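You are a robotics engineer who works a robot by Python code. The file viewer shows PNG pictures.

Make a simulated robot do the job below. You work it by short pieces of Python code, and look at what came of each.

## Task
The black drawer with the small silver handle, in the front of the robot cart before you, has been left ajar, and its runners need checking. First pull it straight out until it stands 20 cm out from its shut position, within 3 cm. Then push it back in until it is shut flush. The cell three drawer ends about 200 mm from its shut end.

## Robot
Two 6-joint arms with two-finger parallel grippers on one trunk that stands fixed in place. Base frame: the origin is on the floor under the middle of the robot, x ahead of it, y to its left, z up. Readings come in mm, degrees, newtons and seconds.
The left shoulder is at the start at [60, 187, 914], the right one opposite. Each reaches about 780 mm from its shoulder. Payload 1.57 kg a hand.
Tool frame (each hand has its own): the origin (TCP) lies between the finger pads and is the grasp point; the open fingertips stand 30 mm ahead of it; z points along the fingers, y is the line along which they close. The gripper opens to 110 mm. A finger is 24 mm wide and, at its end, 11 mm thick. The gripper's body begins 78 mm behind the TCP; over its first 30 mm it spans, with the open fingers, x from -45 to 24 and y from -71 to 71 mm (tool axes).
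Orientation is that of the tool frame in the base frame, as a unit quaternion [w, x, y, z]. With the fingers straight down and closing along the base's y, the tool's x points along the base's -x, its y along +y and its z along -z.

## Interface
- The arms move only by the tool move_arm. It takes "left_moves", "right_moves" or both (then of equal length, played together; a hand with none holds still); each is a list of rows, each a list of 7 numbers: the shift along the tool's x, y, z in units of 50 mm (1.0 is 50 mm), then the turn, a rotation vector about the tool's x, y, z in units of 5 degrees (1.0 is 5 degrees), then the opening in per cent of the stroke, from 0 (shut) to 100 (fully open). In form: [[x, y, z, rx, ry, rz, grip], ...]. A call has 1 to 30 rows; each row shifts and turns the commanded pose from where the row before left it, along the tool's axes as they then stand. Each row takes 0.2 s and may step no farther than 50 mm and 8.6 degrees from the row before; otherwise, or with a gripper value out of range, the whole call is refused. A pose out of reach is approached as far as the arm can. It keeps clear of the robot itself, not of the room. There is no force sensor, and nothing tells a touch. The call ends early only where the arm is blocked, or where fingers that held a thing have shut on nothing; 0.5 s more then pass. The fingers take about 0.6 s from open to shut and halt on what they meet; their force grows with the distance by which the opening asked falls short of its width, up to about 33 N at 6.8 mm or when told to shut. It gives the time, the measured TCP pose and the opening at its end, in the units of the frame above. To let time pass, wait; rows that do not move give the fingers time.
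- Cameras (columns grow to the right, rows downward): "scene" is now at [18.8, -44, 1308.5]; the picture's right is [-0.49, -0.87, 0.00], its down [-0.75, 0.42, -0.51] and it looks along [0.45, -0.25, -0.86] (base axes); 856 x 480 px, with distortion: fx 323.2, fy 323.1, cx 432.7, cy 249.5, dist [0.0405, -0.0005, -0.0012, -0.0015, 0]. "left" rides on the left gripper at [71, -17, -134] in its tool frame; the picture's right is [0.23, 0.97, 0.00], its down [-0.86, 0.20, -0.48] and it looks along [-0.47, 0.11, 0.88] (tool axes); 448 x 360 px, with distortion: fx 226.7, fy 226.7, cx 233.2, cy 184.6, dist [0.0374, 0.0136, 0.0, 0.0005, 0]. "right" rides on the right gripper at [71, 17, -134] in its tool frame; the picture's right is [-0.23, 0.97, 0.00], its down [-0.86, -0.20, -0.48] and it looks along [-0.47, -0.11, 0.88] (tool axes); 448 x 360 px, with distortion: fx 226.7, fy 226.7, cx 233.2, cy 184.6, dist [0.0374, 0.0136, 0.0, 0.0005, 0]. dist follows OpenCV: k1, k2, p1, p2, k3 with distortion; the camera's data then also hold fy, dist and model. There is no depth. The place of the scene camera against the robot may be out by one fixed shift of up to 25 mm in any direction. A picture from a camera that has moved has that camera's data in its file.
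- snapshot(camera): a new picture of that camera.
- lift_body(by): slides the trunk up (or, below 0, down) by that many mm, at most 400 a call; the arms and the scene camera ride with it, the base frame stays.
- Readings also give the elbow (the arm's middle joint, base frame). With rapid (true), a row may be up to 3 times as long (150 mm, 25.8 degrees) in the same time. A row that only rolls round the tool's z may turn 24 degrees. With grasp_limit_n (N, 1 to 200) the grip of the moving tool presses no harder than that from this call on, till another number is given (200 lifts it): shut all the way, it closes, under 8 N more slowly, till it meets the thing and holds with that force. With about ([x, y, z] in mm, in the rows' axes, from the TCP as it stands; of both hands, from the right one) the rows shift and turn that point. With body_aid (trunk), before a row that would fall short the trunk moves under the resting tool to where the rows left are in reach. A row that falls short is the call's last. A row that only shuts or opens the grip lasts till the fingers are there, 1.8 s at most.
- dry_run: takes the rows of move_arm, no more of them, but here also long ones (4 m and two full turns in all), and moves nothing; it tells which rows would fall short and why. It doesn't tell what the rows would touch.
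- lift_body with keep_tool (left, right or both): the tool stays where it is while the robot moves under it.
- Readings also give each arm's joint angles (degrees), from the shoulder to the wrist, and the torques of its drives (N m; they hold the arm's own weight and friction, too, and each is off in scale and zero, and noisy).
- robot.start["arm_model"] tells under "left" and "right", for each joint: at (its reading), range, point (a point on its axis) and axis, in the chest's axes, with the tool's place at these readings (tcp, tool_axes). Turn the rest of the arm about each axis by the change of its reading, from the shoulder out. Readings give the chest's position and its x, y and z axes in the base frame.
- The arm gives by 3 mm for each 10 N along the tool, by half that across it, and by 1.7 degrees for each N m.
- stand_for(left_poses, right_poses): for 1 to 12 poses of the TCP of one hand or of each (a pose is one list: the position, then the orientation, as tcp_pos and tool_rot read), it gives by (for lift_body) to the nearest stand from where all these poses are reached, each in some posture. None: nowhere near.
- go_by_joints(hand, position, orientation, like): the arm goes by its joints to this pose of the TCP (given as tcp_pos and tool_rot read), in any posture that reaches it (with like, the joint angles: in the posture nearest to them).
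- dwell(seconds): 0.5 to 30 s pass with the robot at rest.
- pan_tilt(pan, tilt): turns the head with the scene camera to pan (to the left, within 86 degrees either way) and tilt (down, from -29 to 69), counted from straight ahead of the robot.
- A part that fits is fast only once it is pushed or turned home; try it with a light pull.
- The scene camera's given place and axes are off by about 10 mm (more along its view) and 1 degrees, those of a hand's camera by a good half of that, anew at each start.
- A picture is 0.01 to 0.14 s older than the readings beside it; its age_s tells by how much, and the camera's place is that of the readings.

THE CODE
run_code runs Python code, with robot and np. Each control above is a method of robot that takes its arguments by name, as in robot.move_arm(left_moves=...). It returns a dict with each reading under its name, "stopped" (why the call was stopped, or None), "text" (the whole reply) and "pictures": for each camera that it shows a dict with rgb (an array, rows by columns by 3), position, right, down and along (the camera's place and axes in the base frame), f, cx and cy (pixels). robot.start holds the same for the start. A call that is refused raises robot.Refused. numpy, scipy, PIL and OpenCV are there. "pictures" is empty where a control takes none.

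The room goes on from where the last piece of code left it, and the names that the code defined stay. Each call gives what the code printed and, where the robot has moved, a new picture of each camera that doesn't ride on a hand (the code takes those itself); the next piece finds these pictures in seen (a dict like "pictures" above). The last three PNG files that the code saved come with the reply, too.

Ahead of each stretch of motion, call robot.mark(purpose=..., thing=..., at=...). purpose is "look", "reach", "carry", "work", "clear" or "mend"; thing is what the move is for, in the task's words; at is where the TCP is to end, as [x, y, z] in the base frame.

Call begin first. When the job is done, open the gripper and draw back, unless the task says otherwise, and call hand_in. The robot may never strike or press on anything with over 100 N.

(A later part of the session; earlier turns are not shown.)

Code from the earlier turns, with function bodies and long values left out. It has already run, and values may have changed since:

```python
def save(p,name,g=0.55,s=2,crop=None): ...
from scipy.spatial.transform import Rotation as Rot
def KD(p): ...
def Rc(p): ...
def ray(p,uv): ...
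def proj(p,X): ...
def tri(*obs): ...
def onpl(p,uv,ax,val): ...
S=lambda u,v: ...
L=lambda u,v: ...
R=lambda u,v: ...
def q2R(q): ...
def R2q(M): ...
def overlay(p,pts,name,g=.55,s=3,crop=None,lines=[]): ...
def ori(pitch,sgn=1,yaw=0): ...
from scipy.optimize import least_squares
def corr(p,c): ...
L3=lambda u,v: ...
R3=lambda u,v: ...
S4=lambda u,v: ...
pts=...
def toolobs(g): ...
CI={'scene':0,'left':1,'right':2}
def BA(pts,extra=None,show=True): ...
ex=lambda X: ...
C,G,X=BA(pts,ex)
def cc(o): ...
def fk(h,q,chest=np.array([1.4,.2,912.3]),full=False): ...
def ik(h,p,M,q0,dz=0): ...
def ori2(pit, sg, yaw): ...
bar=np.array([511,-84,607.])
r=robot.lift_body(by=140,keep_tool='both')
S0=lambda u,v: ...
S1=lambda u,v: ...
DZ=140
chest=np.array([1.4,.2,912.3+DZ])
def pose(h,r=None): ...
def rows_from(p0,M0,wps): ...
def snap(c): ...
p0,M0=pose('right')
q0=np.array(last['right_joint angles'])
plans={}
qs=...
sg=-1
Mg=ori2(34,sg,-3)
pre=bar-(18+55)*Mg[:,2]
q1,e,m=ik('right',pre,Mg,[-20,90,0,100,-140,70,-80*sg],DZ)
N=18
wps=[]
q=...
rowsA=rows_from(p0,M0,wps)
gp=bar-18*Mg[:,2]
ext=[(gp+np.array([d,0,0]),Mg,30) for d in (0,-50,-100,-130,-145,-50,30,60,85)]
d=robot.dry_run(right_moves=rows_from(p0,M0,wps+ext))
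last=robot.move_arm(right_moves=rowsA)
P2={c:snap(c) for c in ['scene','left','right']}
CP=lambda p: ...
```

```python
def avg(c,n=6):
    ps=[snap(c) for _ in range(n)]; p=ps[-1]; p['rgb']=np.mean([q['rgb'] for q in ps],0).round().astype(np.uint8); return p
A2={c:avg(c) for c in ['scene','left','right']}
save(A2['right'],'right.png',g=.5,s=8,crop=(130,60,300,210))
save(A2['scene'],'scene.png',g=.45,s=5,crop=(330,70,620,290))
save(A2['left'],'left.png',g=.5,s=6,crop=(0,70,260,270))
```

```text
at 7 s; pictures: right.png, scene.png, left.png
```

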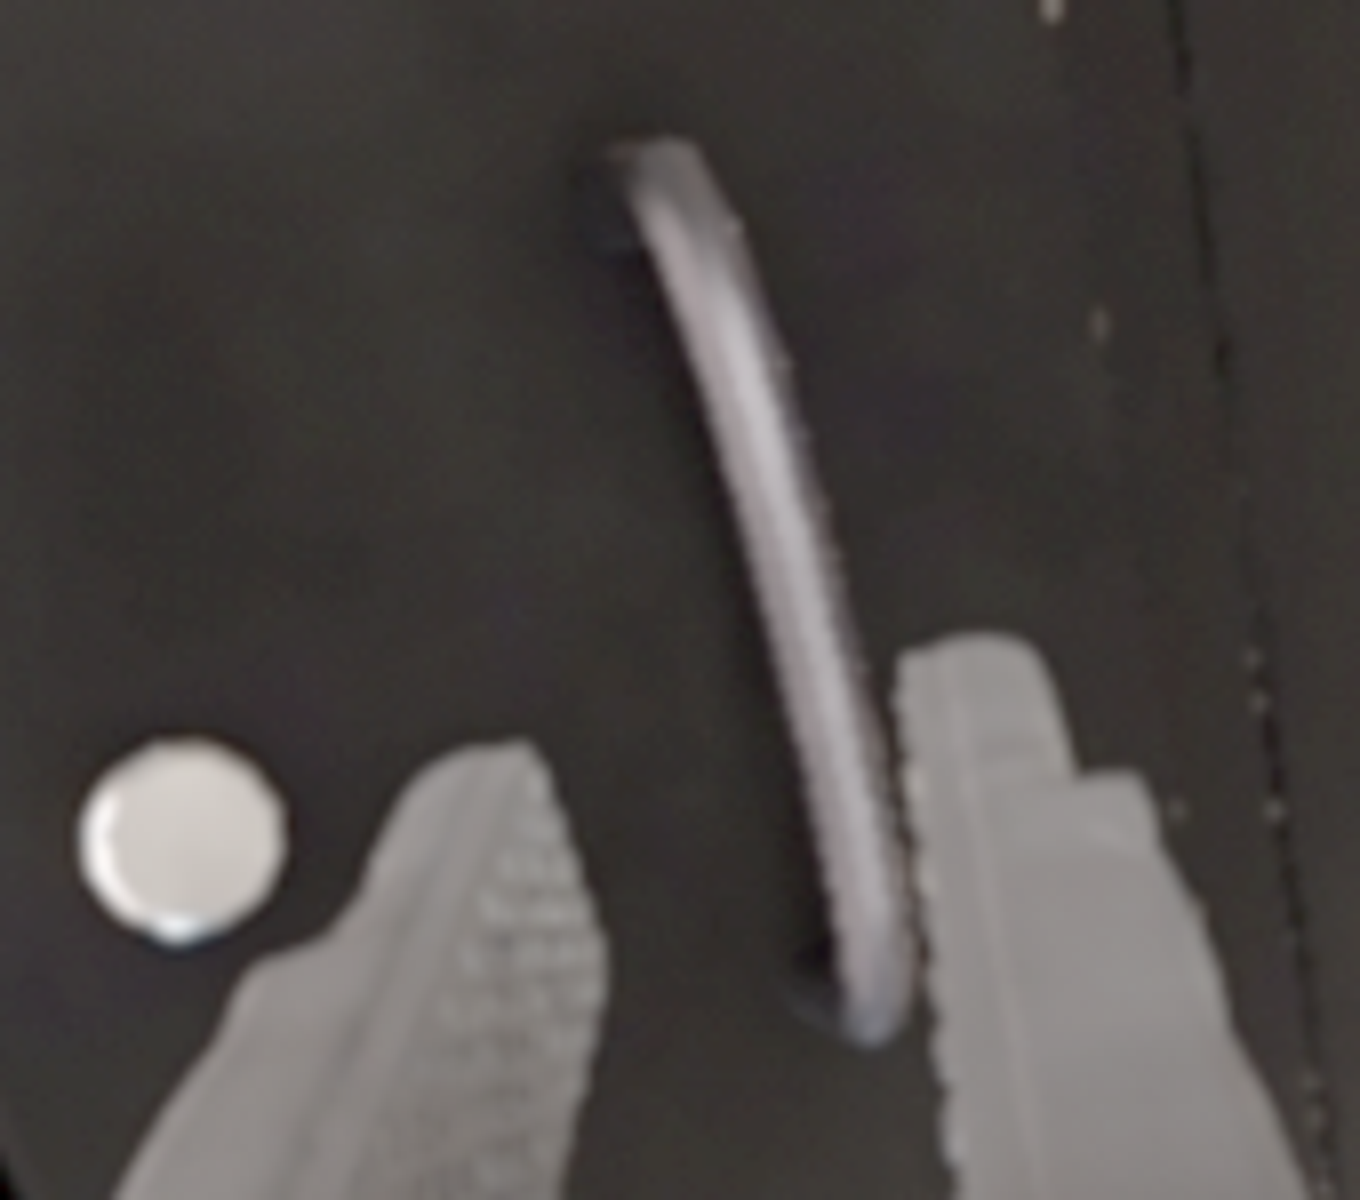

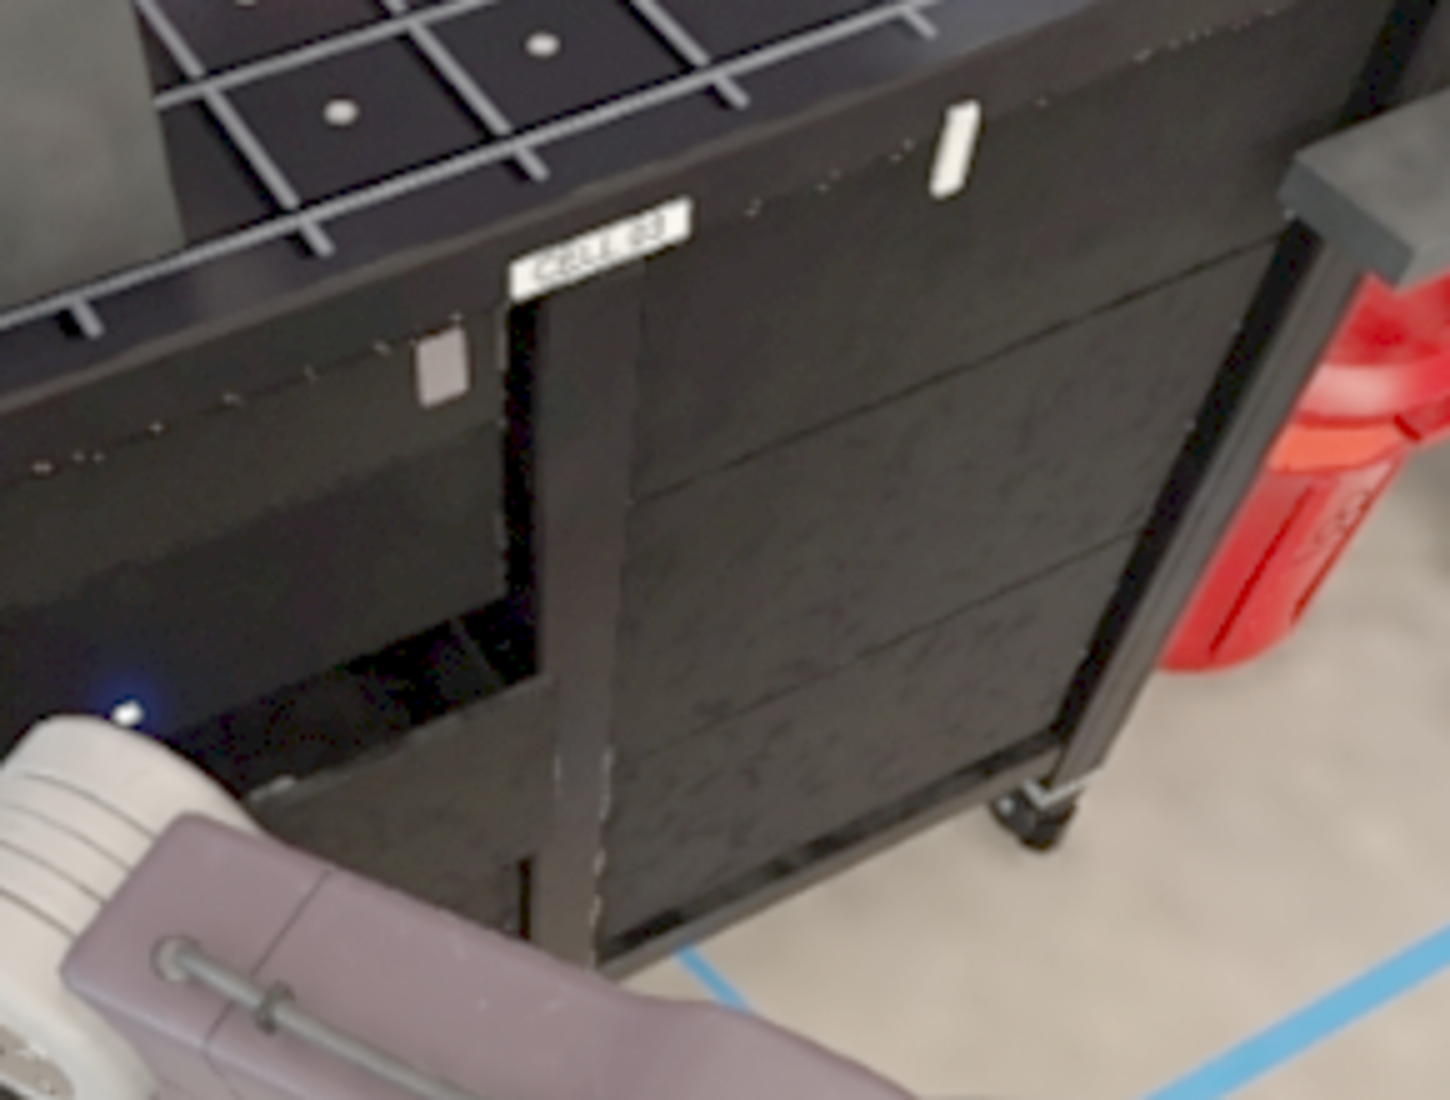

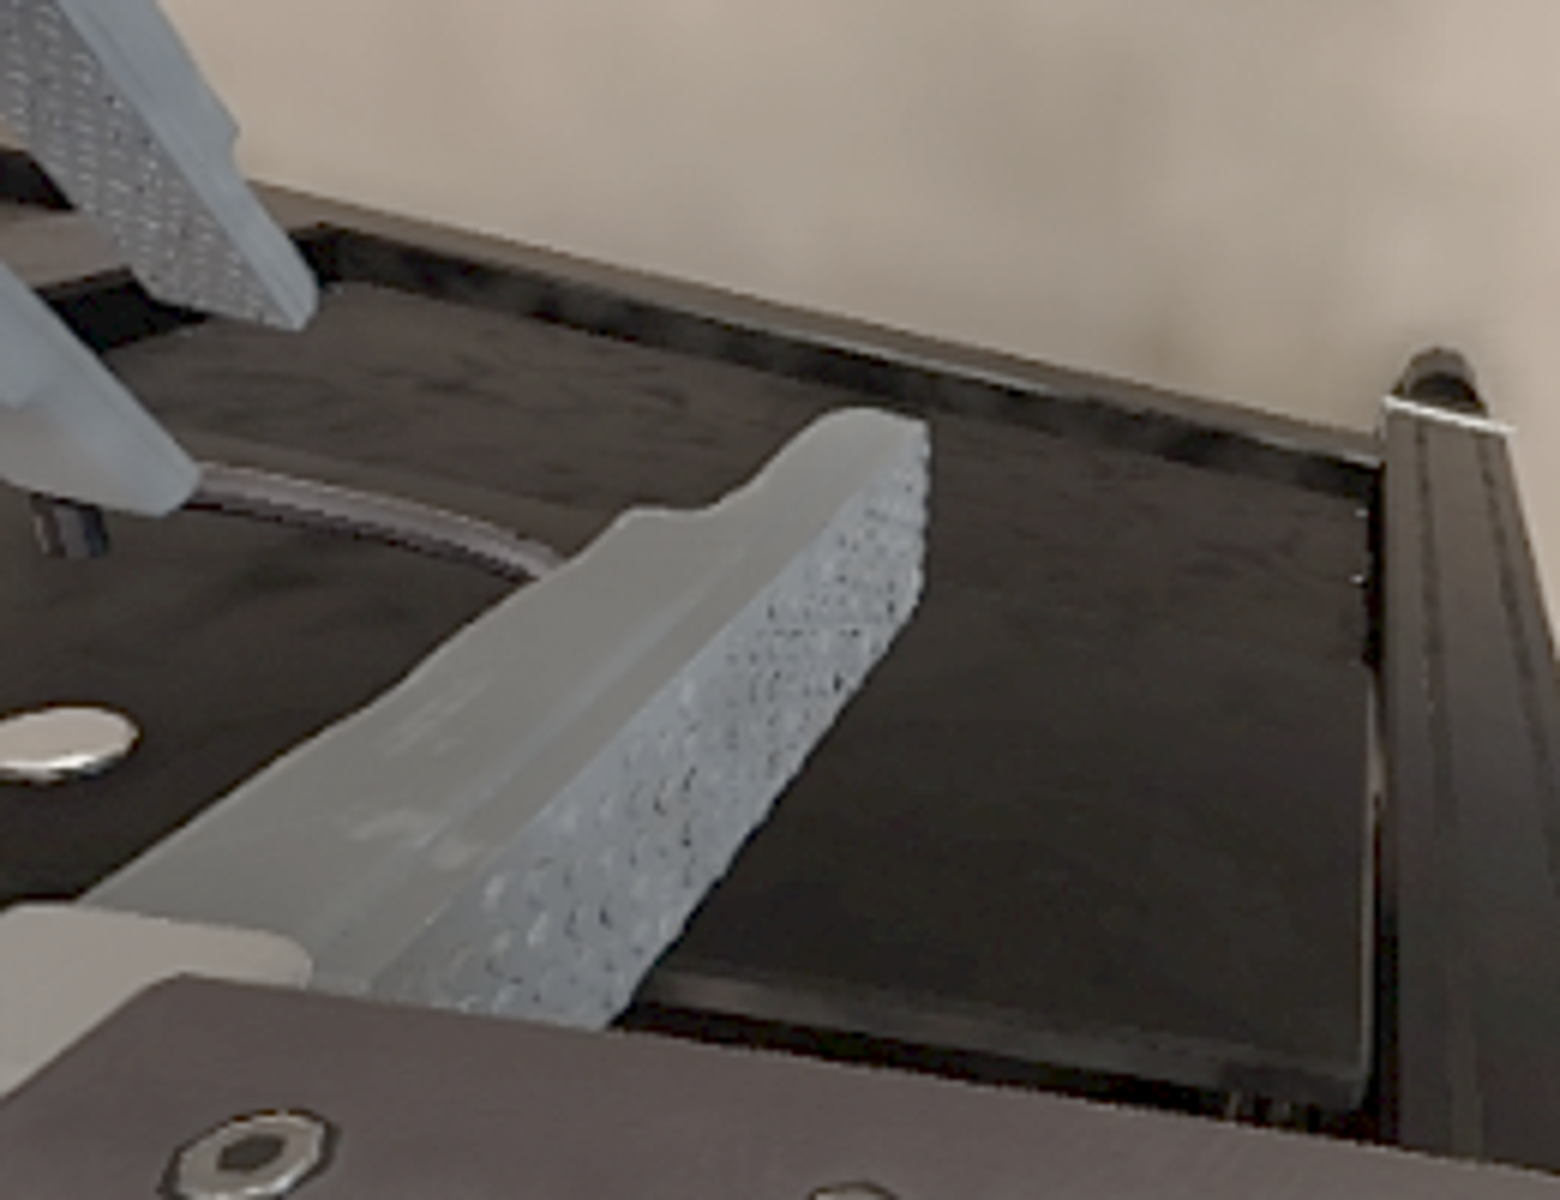

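```python
R2=lambda u,v:(A2['right'],(130+u/8-.5,60+v/8-.5)); R2b=lambda u,v:(A2['right'],(u/3-.5,v/3-.5))
L2=lambda u,v:(A2['left'],(u/6-.5,70+v/6-.5)); S2=lambda u,v:(A2['scene'],(330+u/5-.5,70+v/5-.5))
pts2={k:list(v) for k,v in pts.items()}
pts2['lock']+=[R2(186,838),S1(729,495.5),L2(57,740)]
pts2['hR']+=[R2(665,180)]; pts2['hL']+=[R2(872,1012)]; pts2['fR']+=[R2(615,210),L2(75,548)]; pts2['fL']+=[R2(822,990)]
pts2['wL']+=[R2b(1206,595),L2(1512,430)]; pts2['wR']+=[R2b(1215,513),L2(1385,402)]; pts2['cL']+=[R2b(1140,555),L2(1380,467)]; pts2['cR']+=[L2(325,223)]
pts2['led']=[S(672,216),S1(710,426),R2b(175,491)]
pts2['vent']=[S(460,315),R2b(329,695)]
pts2['pL']=[R(1110,210),L2(1370,497),R2b(1112,545)]
pts2['pR']=[L(280,188),S(1222,655),L2(332,283)]
pts2['dTL']=[L(1140,840)]; del pts2['dTL']
tp2=pose('right')
def toolobs2(g):
    T=lambda v:tp2[0]+tp2[1]@np.array(v); hg=g[0]-55+33.1/2
    return toolobs(g)+[(R2(530,742),T([g[2],-hg,g[1]])),(R2(608,955),T([-g[2],-hg,g[1]])),(R2(897,657),T([g[2],hg,g[1]])),(L2(293,330),T([-g[2],hg,g[1]])),(L2(155,297),T([g[2],hg,g[1]]))]
def BA2(pts,tobs,extra):
    names=list(pts); pics={}
    for n in names:
        for p,_ in pts[n]: pics.setdefault(id(p),len(pics))
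    npic=len(pics); o=25+6*npic
    x0=np.concatenate([C.ravel(),G,np.zeros(6*npic)]+[tri(*[cc(a) for a in pts[n]])[0] for n in names])
    def mk(x):
        Cc=x[:18].reshape(3,6);E=x[25:o].reshape(-1,6);cache={}
        def cp(p,own=False):
            k=(id(p),own)
            if k not in cache: cache[k]=corr(p,Cc[CI[p['cam']]]+(0 if own else E[pics[id(p)]]))
            return cache[k]
        return Cc,E,cp,dict(zip(names,x[o:].reshape(-1,3)))
    def res(x):
        Cc,E,cp,X=mk(x); g=x[18:25]
        r=[Cc[0,:3]/14,Cc[0,3:]/.8,Cc[1,:3]/4,Cc[1,3:]/.5,Cc[2,:3]/4,Cc[2,3:]/.5,[(g[0]-55)/3,(g[1]-30)/1,(g[2]-12)/1,(g[3]-24)/1.5],E[:,:3].ravel()/1.,E[:,3:].ravel()/.2]
        for (p,uv),Y in tobs(g): r.append((proj(cp(p,np.linalg.norm(Y-p['position'])<230),Y)[0]-uv)/.8)
        for n in names:
            for p,uv in pts[n]: r.append((proj(cp(p),X[n])[0]-uv)/.8)
        r.append(extra(X)); return np.concatenate(r)
    s=least_squares(res,x0,loss='soft_l1',f_scale=1.5); Cc,E,cp,X=mk(s.x)
    print('cost',s.cost,len(s.fun));print(Cc,s.x[18:25]);print(E)
    for n in names: print(n,X[n],[np.round(proj(cp(p),X[n])[0]-uv,1).tolist() for p,uv in pts[n]])
    return Cc,s.x[18:25],X,cp
C,G,X,cp=BA2(pts2,toolobs2,ex)
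zb=X['hR'][2]
for o in [L2(250,482),L2(350,505),L2(450,532),R(1000,397),R(1100,374),S(800,600),R2(750,400),R2(785,520),R2(815,650),R2(845,800)]: print(onpl(cp(o[0]),o[1],2,zb))
```

```text
cost 35.72429750124666 216
[[-21.1  -8.2  19.1  -0.7  -0.5  -0.6]
 [  2.8  -4.3   9.2   0.2   0.2   0.3]
 [  8.2   1.1  10.1  -0.2  -0.2   0.2]] [ 55.8  29.8  11.4  22.1  25.8  46.9 -87. ]
[[-0.1 -0.1  0.1  0.  -0.  -0. ]
 [ 0.1 -0.7  0.2  0.1 -0.  -0. ]
 [-0.4  0.2  0.1  0.2 -0.1  0.1]
 [ 0.2  0.4  0.3 -0.  -0.  -0.1]
 [-0.   0.1 -0.  -0.  -0.  -0. ]
 [-0.1 -0.2 -0.2 -0.1  0.1  0. ]]
lock [531.8 -84.8 671.9] [[-0.4, 0.1], [-0.1, -0.3], [-0.3, 0.9], [0.8, 0.6], [-0.1, 0.2], [-0.6, 0.1]]
hR [ 519.  -136.   602.2] [[-0.2, -0.4], [-0.2, 0.1], [0.3, 0.0]]
hL [519.4 -34.1 602. ] [[-0.3, -0.3], [-0.6, 0.1], [0.3, 0.4]]
fR [ 534.3 -134.7  602.2] [[-0.1, -0.1], [0.8, -0.5], [-0.9, -0.3], [0.1, -0.2]]
fL [534.5 -34.2 601.3] [[0.1, 0.0], [0.8, -0.4], [-0.5, -0.7]]
cR [ 583.4 -342.   203.6] [[0.3, 0.5], [-0.0, 0.2], [-1.1, -0.4], [0.5, 0.7]]
cL [585.1 166.4 203.5] [[-0.1, 0.3], [-0.2, -0.3], [0.6, -0.1], [-0.4, -0.4], [-0.2, -0.1]]
wL [575.9 244.5 114.7] [[0.2, 0.1], [0.5, 0.5], [-0.2, 0.1], [0.2, -0.3], [0.2, -0.0]]
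wR [575.8 166.8 114.6] [[-0.3, -0.4], [-0.3, -0.5], [0.6, -0.1], [-0.2, -0.1], [-0.1, -0.2]]
c2 [ 584.5 -401.3  203.5] [[0.4, 1.0], [-0.7, 1.2], [0.6, -0.4]]
led [ 600.9 -100.6  740.2] [[-0.0, 0.1], [0.0, -0.1], [-0.0, 0.0]]
vent [599.5 -15.1 732.5] [[-0.0, 0.0], [-0.0, -0.0]]
pL [602.8 164.9 207.2] [[-0.9, 0.0], [-0.2, 0.3], [0.1, 1.2]]
pR [ 610.1 -343.8  203.8] [[0.1, -0.4], [-0.1, -0.7], [0.1, 0.0]]
[509.9 -97.7 602.2]
[510.8 -78.5 602.2]
[512.6 -58.7 602.2]
[511.8 -92.2 602.2]
[511.4 -66.7 602.2]
[510.7 -87.1 602.2]
[ 512.8 -113.1  602.2]
[ 511.4 -100.   602.2]
[511.7 -84.8 602.2]
[513.2 -65.8 602.2]
at 7 s; pictures: none, as the robot has not moved
```

```python
bar=np.array([511.3,-85,602.2]); gp=bar-18*Mg[:,2]
def line(h,p1,M1,n,g0,g1):
    p0,M0=pose(h); rv=Rot.from_matrix(M0.T@M1).as_rotvec(); w=[]
    for k in range(1,n+1):
        t=k/n; s=.4*t+.6*(3*t*t-2*t**3)
        w.append((p0+(p1-p0)*s,M0@Rot.from_rotvec(rv*s).as_matrix(),g0+(g1-g0)*min(1,2*t)))
    return rows_from(p0,M0,w)
robot.mark(purpose='reach',thing='silver handle of the black drawer',at=gp.round().tolist())
last=robot.move_arm(right_moves=line('right',gp,Mg,5,20,20)); print(last['text'])
A3={c:avg(c,4) for c in ['left','right']}
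t,M=pose('right'); print('bar in tool',M.T@(bar-t))
overlay(CP(A3['right']),[X[n] for n in X]+[bar],'right.png',g=.5)
overlay(CP(A3['left']),[bar],'left.png',g=.5,s=6,crop=(0,70,260,270))
```

```text
clock: 9.2
left_tcp_pos: [421.9, 135.7, 769.8]
left_tool_rot: [0.0, 0.001, 1.0, -0.001]
left_grip_width: 110.0
left_joint angles: [-8.1, 45.9, 0.0, 109.1, 0.0, 24.9, 8.1]
left_joint torques: [0.78, -15.58, -0.94, -3.16, 0.06, 0.04, -0.02]
left_elbow: [287.0, 155.8, 1228.3]
right_tcp_pos: [496.7, -82.2, 612.9]
right_tool_rot: [0.317, -0.614, 0.634, -0.348]
right_grip_width: 22.0
right_joint angles: [-26.5, 93.6, 0.0, 98.9, -153.2, 67.2, 95.0]
right_joint torques: [-0.1, -12.85, 0.11, -0.27, 0.2, 0.89, -0.09]
right_elbow: [313.1, -63.7, 1002.4]
right joints allow a turn about the tool's z of: [70.0, -260.0]
trunk travel left (down, up): [-582.0, 408.0]
chest position: [2.5, 0.3, 1052.8]
chest axes: [[1.0, 0.0, -0.0016], [0.0, 1.0, -0.0003], [0.0016, 0.0003, 1.0]]
head pan, tilt: [-29.4, 59.0]
bar in tool [ 1.9  0.7 18.2]
at 9 s; pictures: scene, right.png, left.png
```

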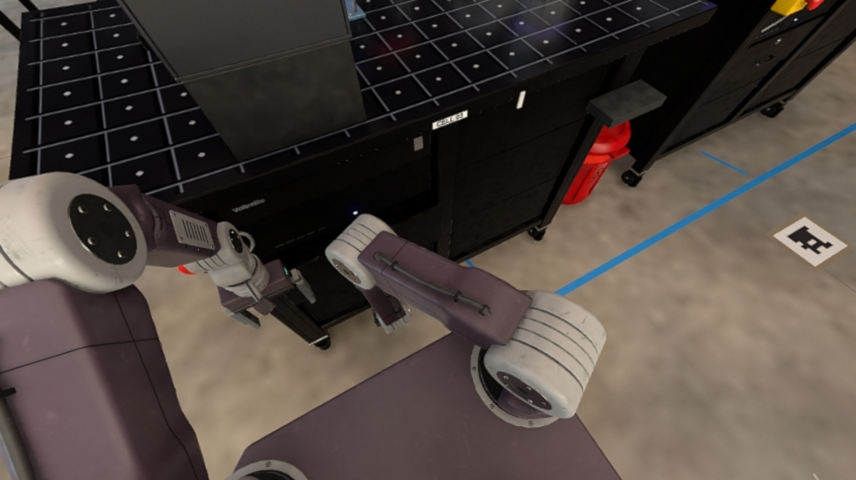

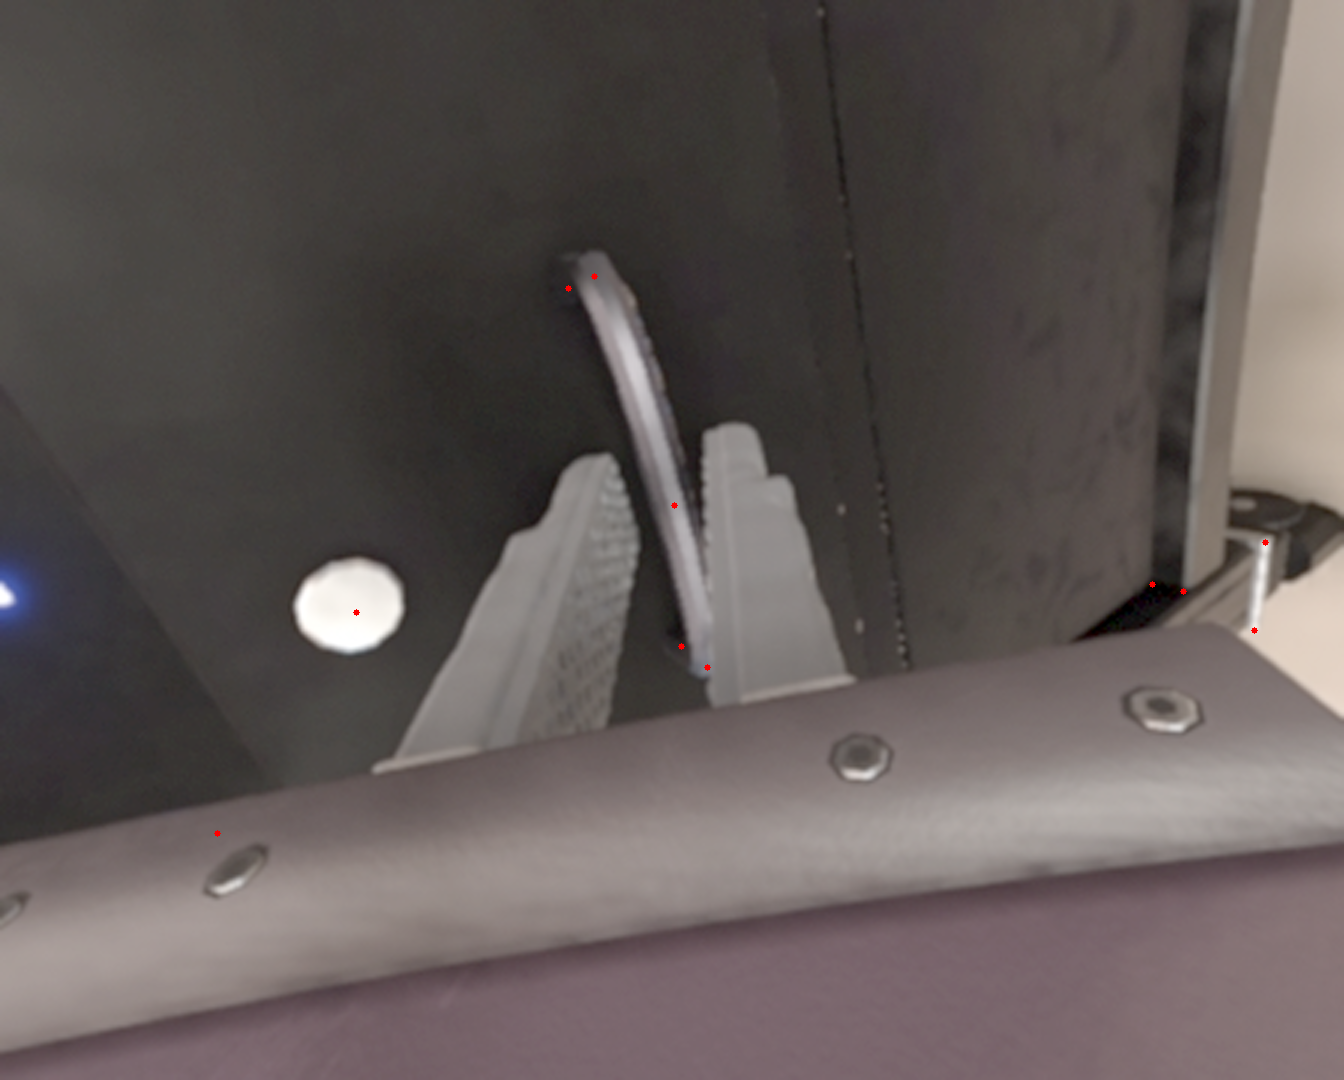

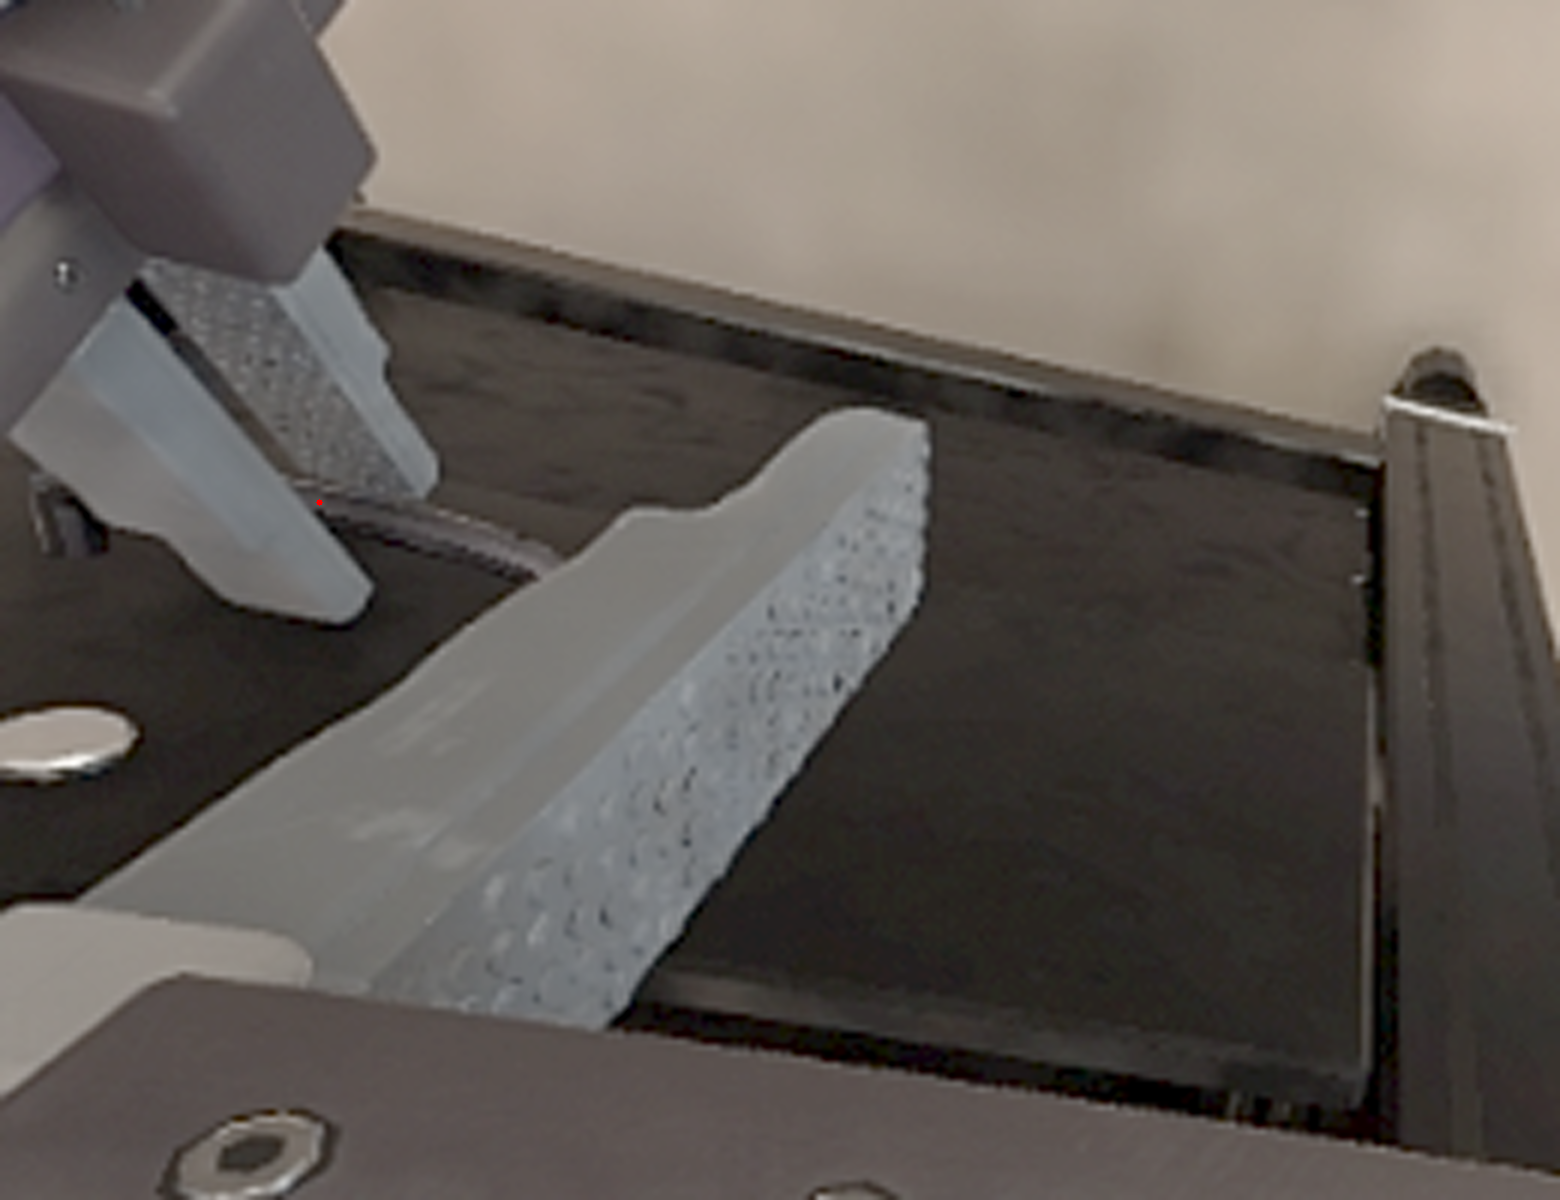

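```python
last=robot.move_arm(right_moves=[[0,0,0,0,0,0,0]]); print(last['text']); held=last
A4={c:avg(c,4) for c in ['left','right']}
overlay(CP(A4['right']),[X[n] for n in X]+[bar],'right.png',g=.5,s=2)
def slide(dx,n,g=0):
    t,M=pose('right'); ss=[.35*(k/n)+.65*(3*(k/n)**2-2*(k/n)**3) for k in range(n+1)]
    return [(M.T@np.array([dx*d,0,0])/50).tolist()+[0,0,0,g] for d in np.diff(ss)]
print(robot.dry_run(right_moves=slide(-129,12))['text'])
```

```text
clock: 10.0
left_tcp_pos: [421.9, 135.7, 769.7]
left_tool_rot: [0.0, 0.001, 1.0, -0.001]
left_grip_width: 110.0
left_joint angles: [-8.1, 45.9, 0.0, 109.1, 0.0, 24.9, 8.1]
left_joint torques: [0.74, -15.89, -0.93, -3.1, 0.05, 0.04, -0.01]
left_elbow: [287.0, 155.8, 1228.3]
right_tcp_pos: [497.0, -82.2, 611.7]
right_tool_rot: [0.315, -0.615, 0.634, -0.347]
right_grip_width: 9.6
right_joint angles: [-26.5, 93.7, 0.0, 98.6, -153.1, 66.9, 94.8]
right_joint torques: [0.16, -13.06, -0.01, -0.69, 0.38, 1.2, -0.07]
right_elbow: [311.5, -59.2, 1002.2]
right joints allow a turn about the tool's z of: [70.0, -260.0]
trunk travel left (down, up): [-582.0, 408.0]
chest position: [2.6, 0.3, 1052.8]
chest axes: [[1.0, 0.0, -0.0017], [0.0, 1.0, -0.0003], [0.0017, 0.0003, 1.0]]
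head pan, tilt: [-29.4, 59.0]
every row is in reach
at 10 s; pictures: scene, right.png
```

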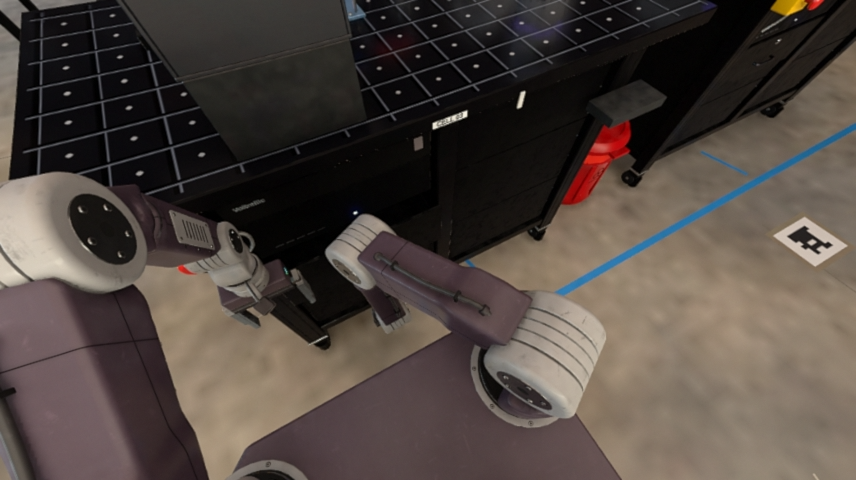

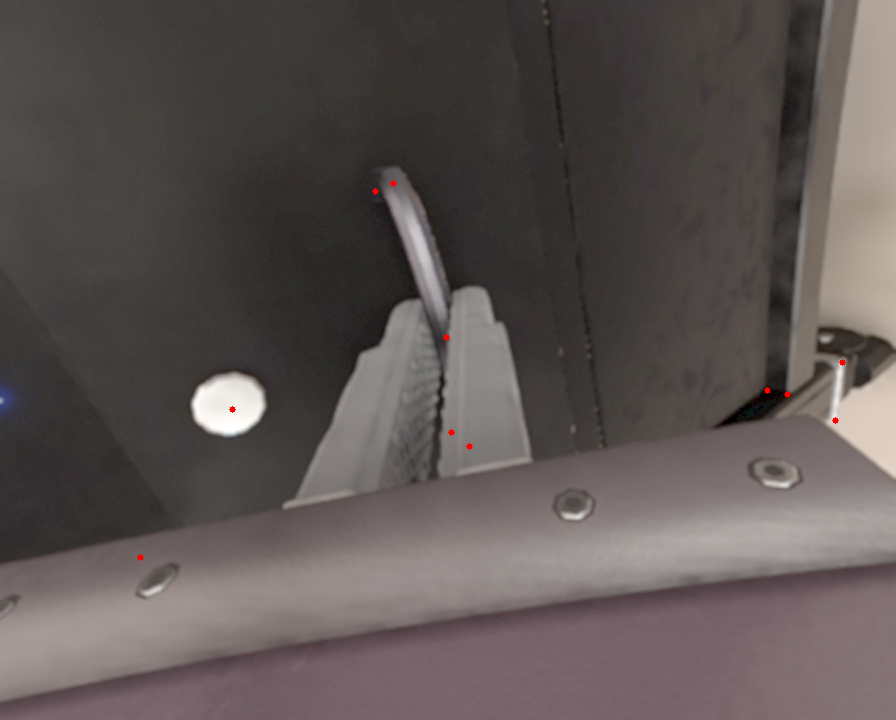

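```python
robot.mark(purpose='work',thing='black drawer: pull it straight out to 20 cm',at=[369,-82,612])
last=robot.move_arm(right_moves=slide(-128,14)); print(last['text']); outp=last
A5={c:avg(c,4) for c in ['scene','left','right']}
dx=np.array(last['right_tcp_pos'])-np.array(held['right_tcp_pos']); print(dx)
mov=['lock','hR','hL','fR','fL']
PP=lambda d:[X[n]+(np.array([d,0,0]) if n in mov else 0) for n in X]
overlay(CP(A5['right']),PP(dx[0]),'right.png',g=.5,s=2)
overlay(CP(A5['left']),PP(dx[0]),'left.png',g=.5,s=3)
save(A5['scene'],'scene.png',g=.5,s=4,crop=(200,130,560,380))
```

```text
clock: 13.3
left_tcp_pos: [422.0, 135.9, 769.6]
left_tool_rot: [0.0, 0.001, 1.0, -0.001]
left_grip_width: 110.0
left_joint angles: [-8.1, 46.0, 0.0, 109.1, 0.0, 25.0, 8.1]
left_joint torques: [0.83, -15.3, -0.95, -3.22, 0.07, 0.02, -0.01]
left_elbow: [287.0, 155.8, 1228.3]
right_tcp_pos: [368.6, -82.6, 611.8]
right_tool_rot: [0.317, -0.614, 0.633, -0.349]
right_grip_width: 9.8
right_joint angles: [-47.9, 99.7, 0.0, 115.7, -138.8, 81.2, 115.4]
right_joint torques: [0.07, -9.22, -0.01, 2.59, 0.95, 0.49, 0.06]
right_elbow: [241.4, 16.4, 972.5]
right joints allow a turn about the tool's z of: [50.0, -280.0]
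trunk travel left (down, up): [-582.0, 408.0]
chest position: [2.6, 0.7, 1052.9]
chest axes: [[1.0, 0.0, -0.0017], [0.0, 1.0, -0.0006], [0.0017, 0.0006, 1.0]]
head pan, tilt: [-29.4, 59.0]
[-128.4   -0.4    0.1]
at 13 s; pictures: scene, right.png, left.png, scene.png
```

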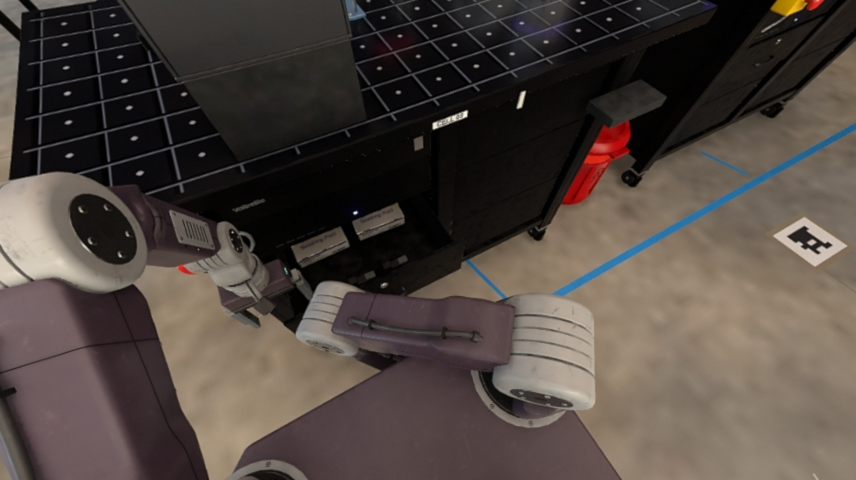

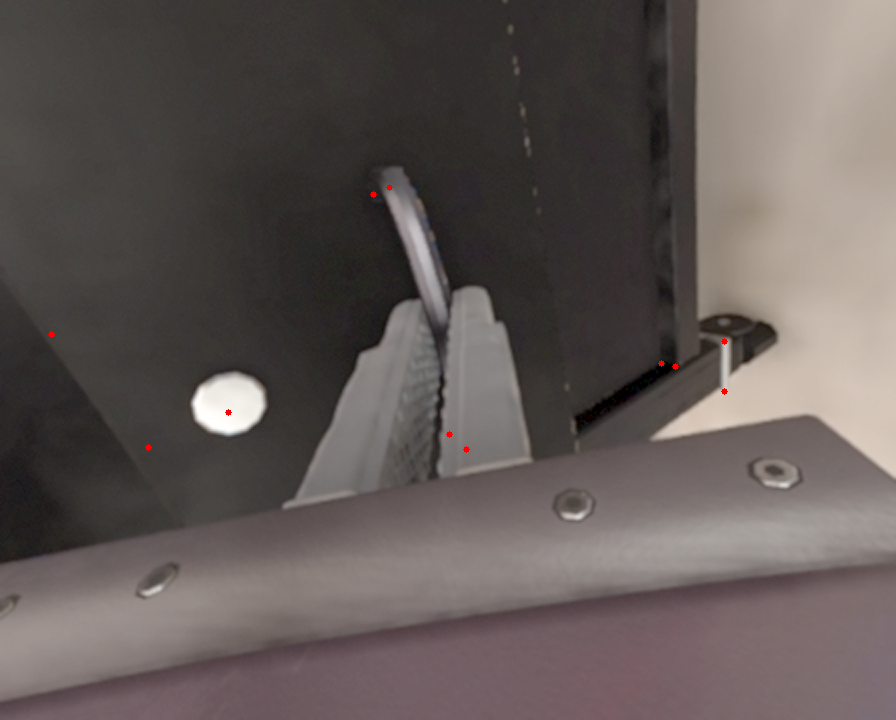

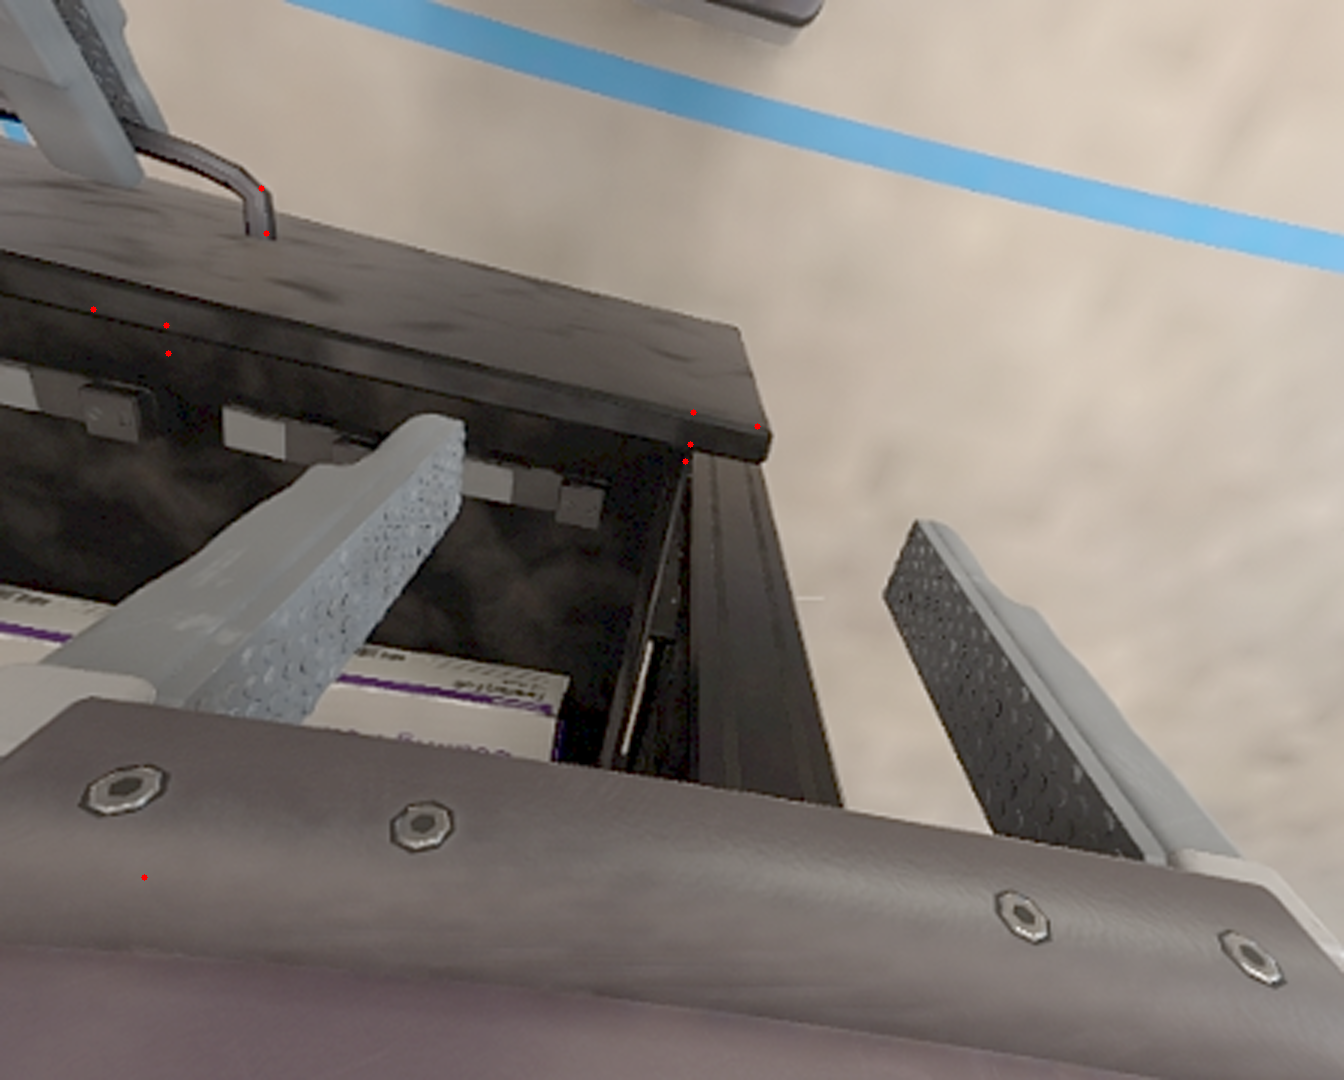

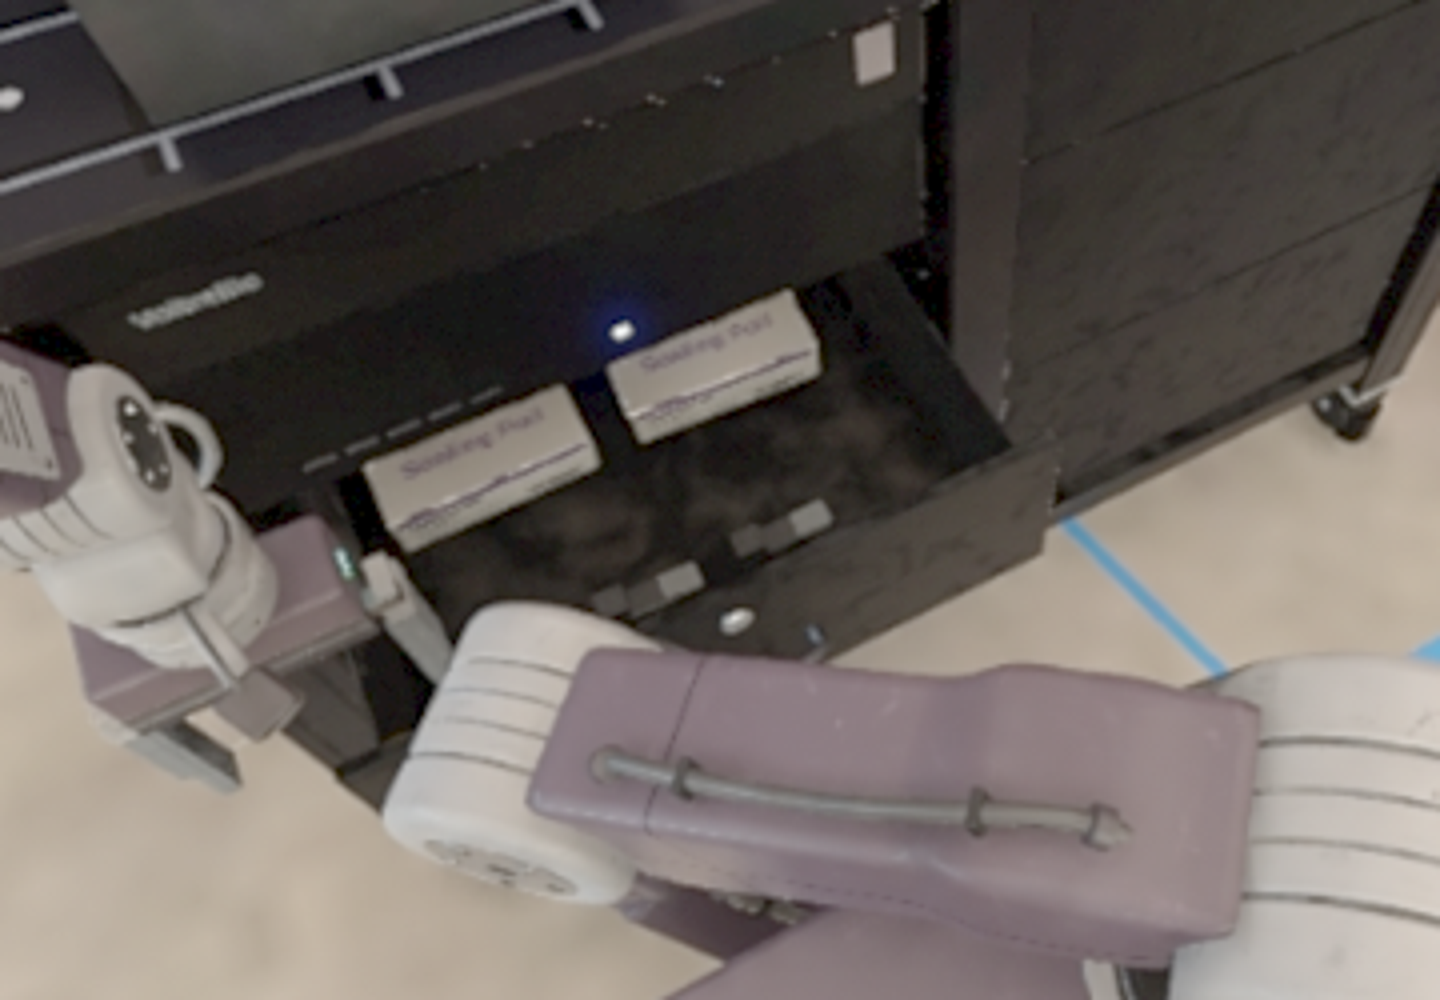

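```python
print('lock now',onpl(CP(A5['scene']),(200+736/4-.5,130+621/4-.5),2,X['lock'][2]))
robot.dwell(seconds=1.0)
robot.mark(purpose='work',thing='black drawer: push it back in until shut flush',at=[564,-82,612])
last=robot.move_arm(right_moves=slide(182,17)); print(last['text'])
A6={c:avg(c,4) for c in ['scene','left','right']}
dx=np.array(last['right_tcp_pos'])-np.array(held['right_tcp_pos']); print(dx)
overlay(CP(A6['right']),PP(dx[0]),'right.png',g=.5,s=3)
overlay(CP(A6['left']),PP(dx[0]),'left.png',g=.45,s=6,crop=(0,70,260,270))
save(A6['scene'],'scene.png',g=.45,s=5,crop=(230,130,530,360))
```

```text
lock now [404.8 -85.4 671.9]
clock: 18.0
left_tcp_pos: [422.0, 135.5, 769.8]
left_tool_rot: [0.0, 0.001, 1.0, -0.001]
left_grip_width: 110.0
left_joint angles: [-8.1, 46.0, 0.0, 109.1, 0.0, 25.0, 8.1]
left_joint torques: [0.83, -15.85, -0.94, -2.99, 0.07, 0.03, -0.02]
left_elbow: [287.0, 155.8, 1228.3]
right_tcp_pos: [548.9, -82.3, 612.4]
right_tool_rot: [0.315, -0.615, 0.634, -0.347]
right_grip_width: 9.5
right_joint angles: [-22.1, 93.8, 0.0, 87.5, -154.7, 57.2, 88.7]
right_joint torques: [-0.09, -14.11, 0.02, -1.07, -0.31, 1.0, 0.07]
right_elbow: [324.0, -81.2, 998.1]
right joints allow a turn about the tool's z of: [80.0, -260.0]
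trunk travel left (down, up): [-582.0, 408.0]
chest position: [2.6, 0.1, 1052.8]
chest axes: [[1.0, -0.0001, -0.0017], [0.0001, 1.0, -0.0001], [0.0017, 0.0001, 1.0]]
head pan, tilt: [-29.4, 59.0]
[51.9 -0.1  0.7]
at 18 s; pictures: scene, right.png, left.png, scene.png
```

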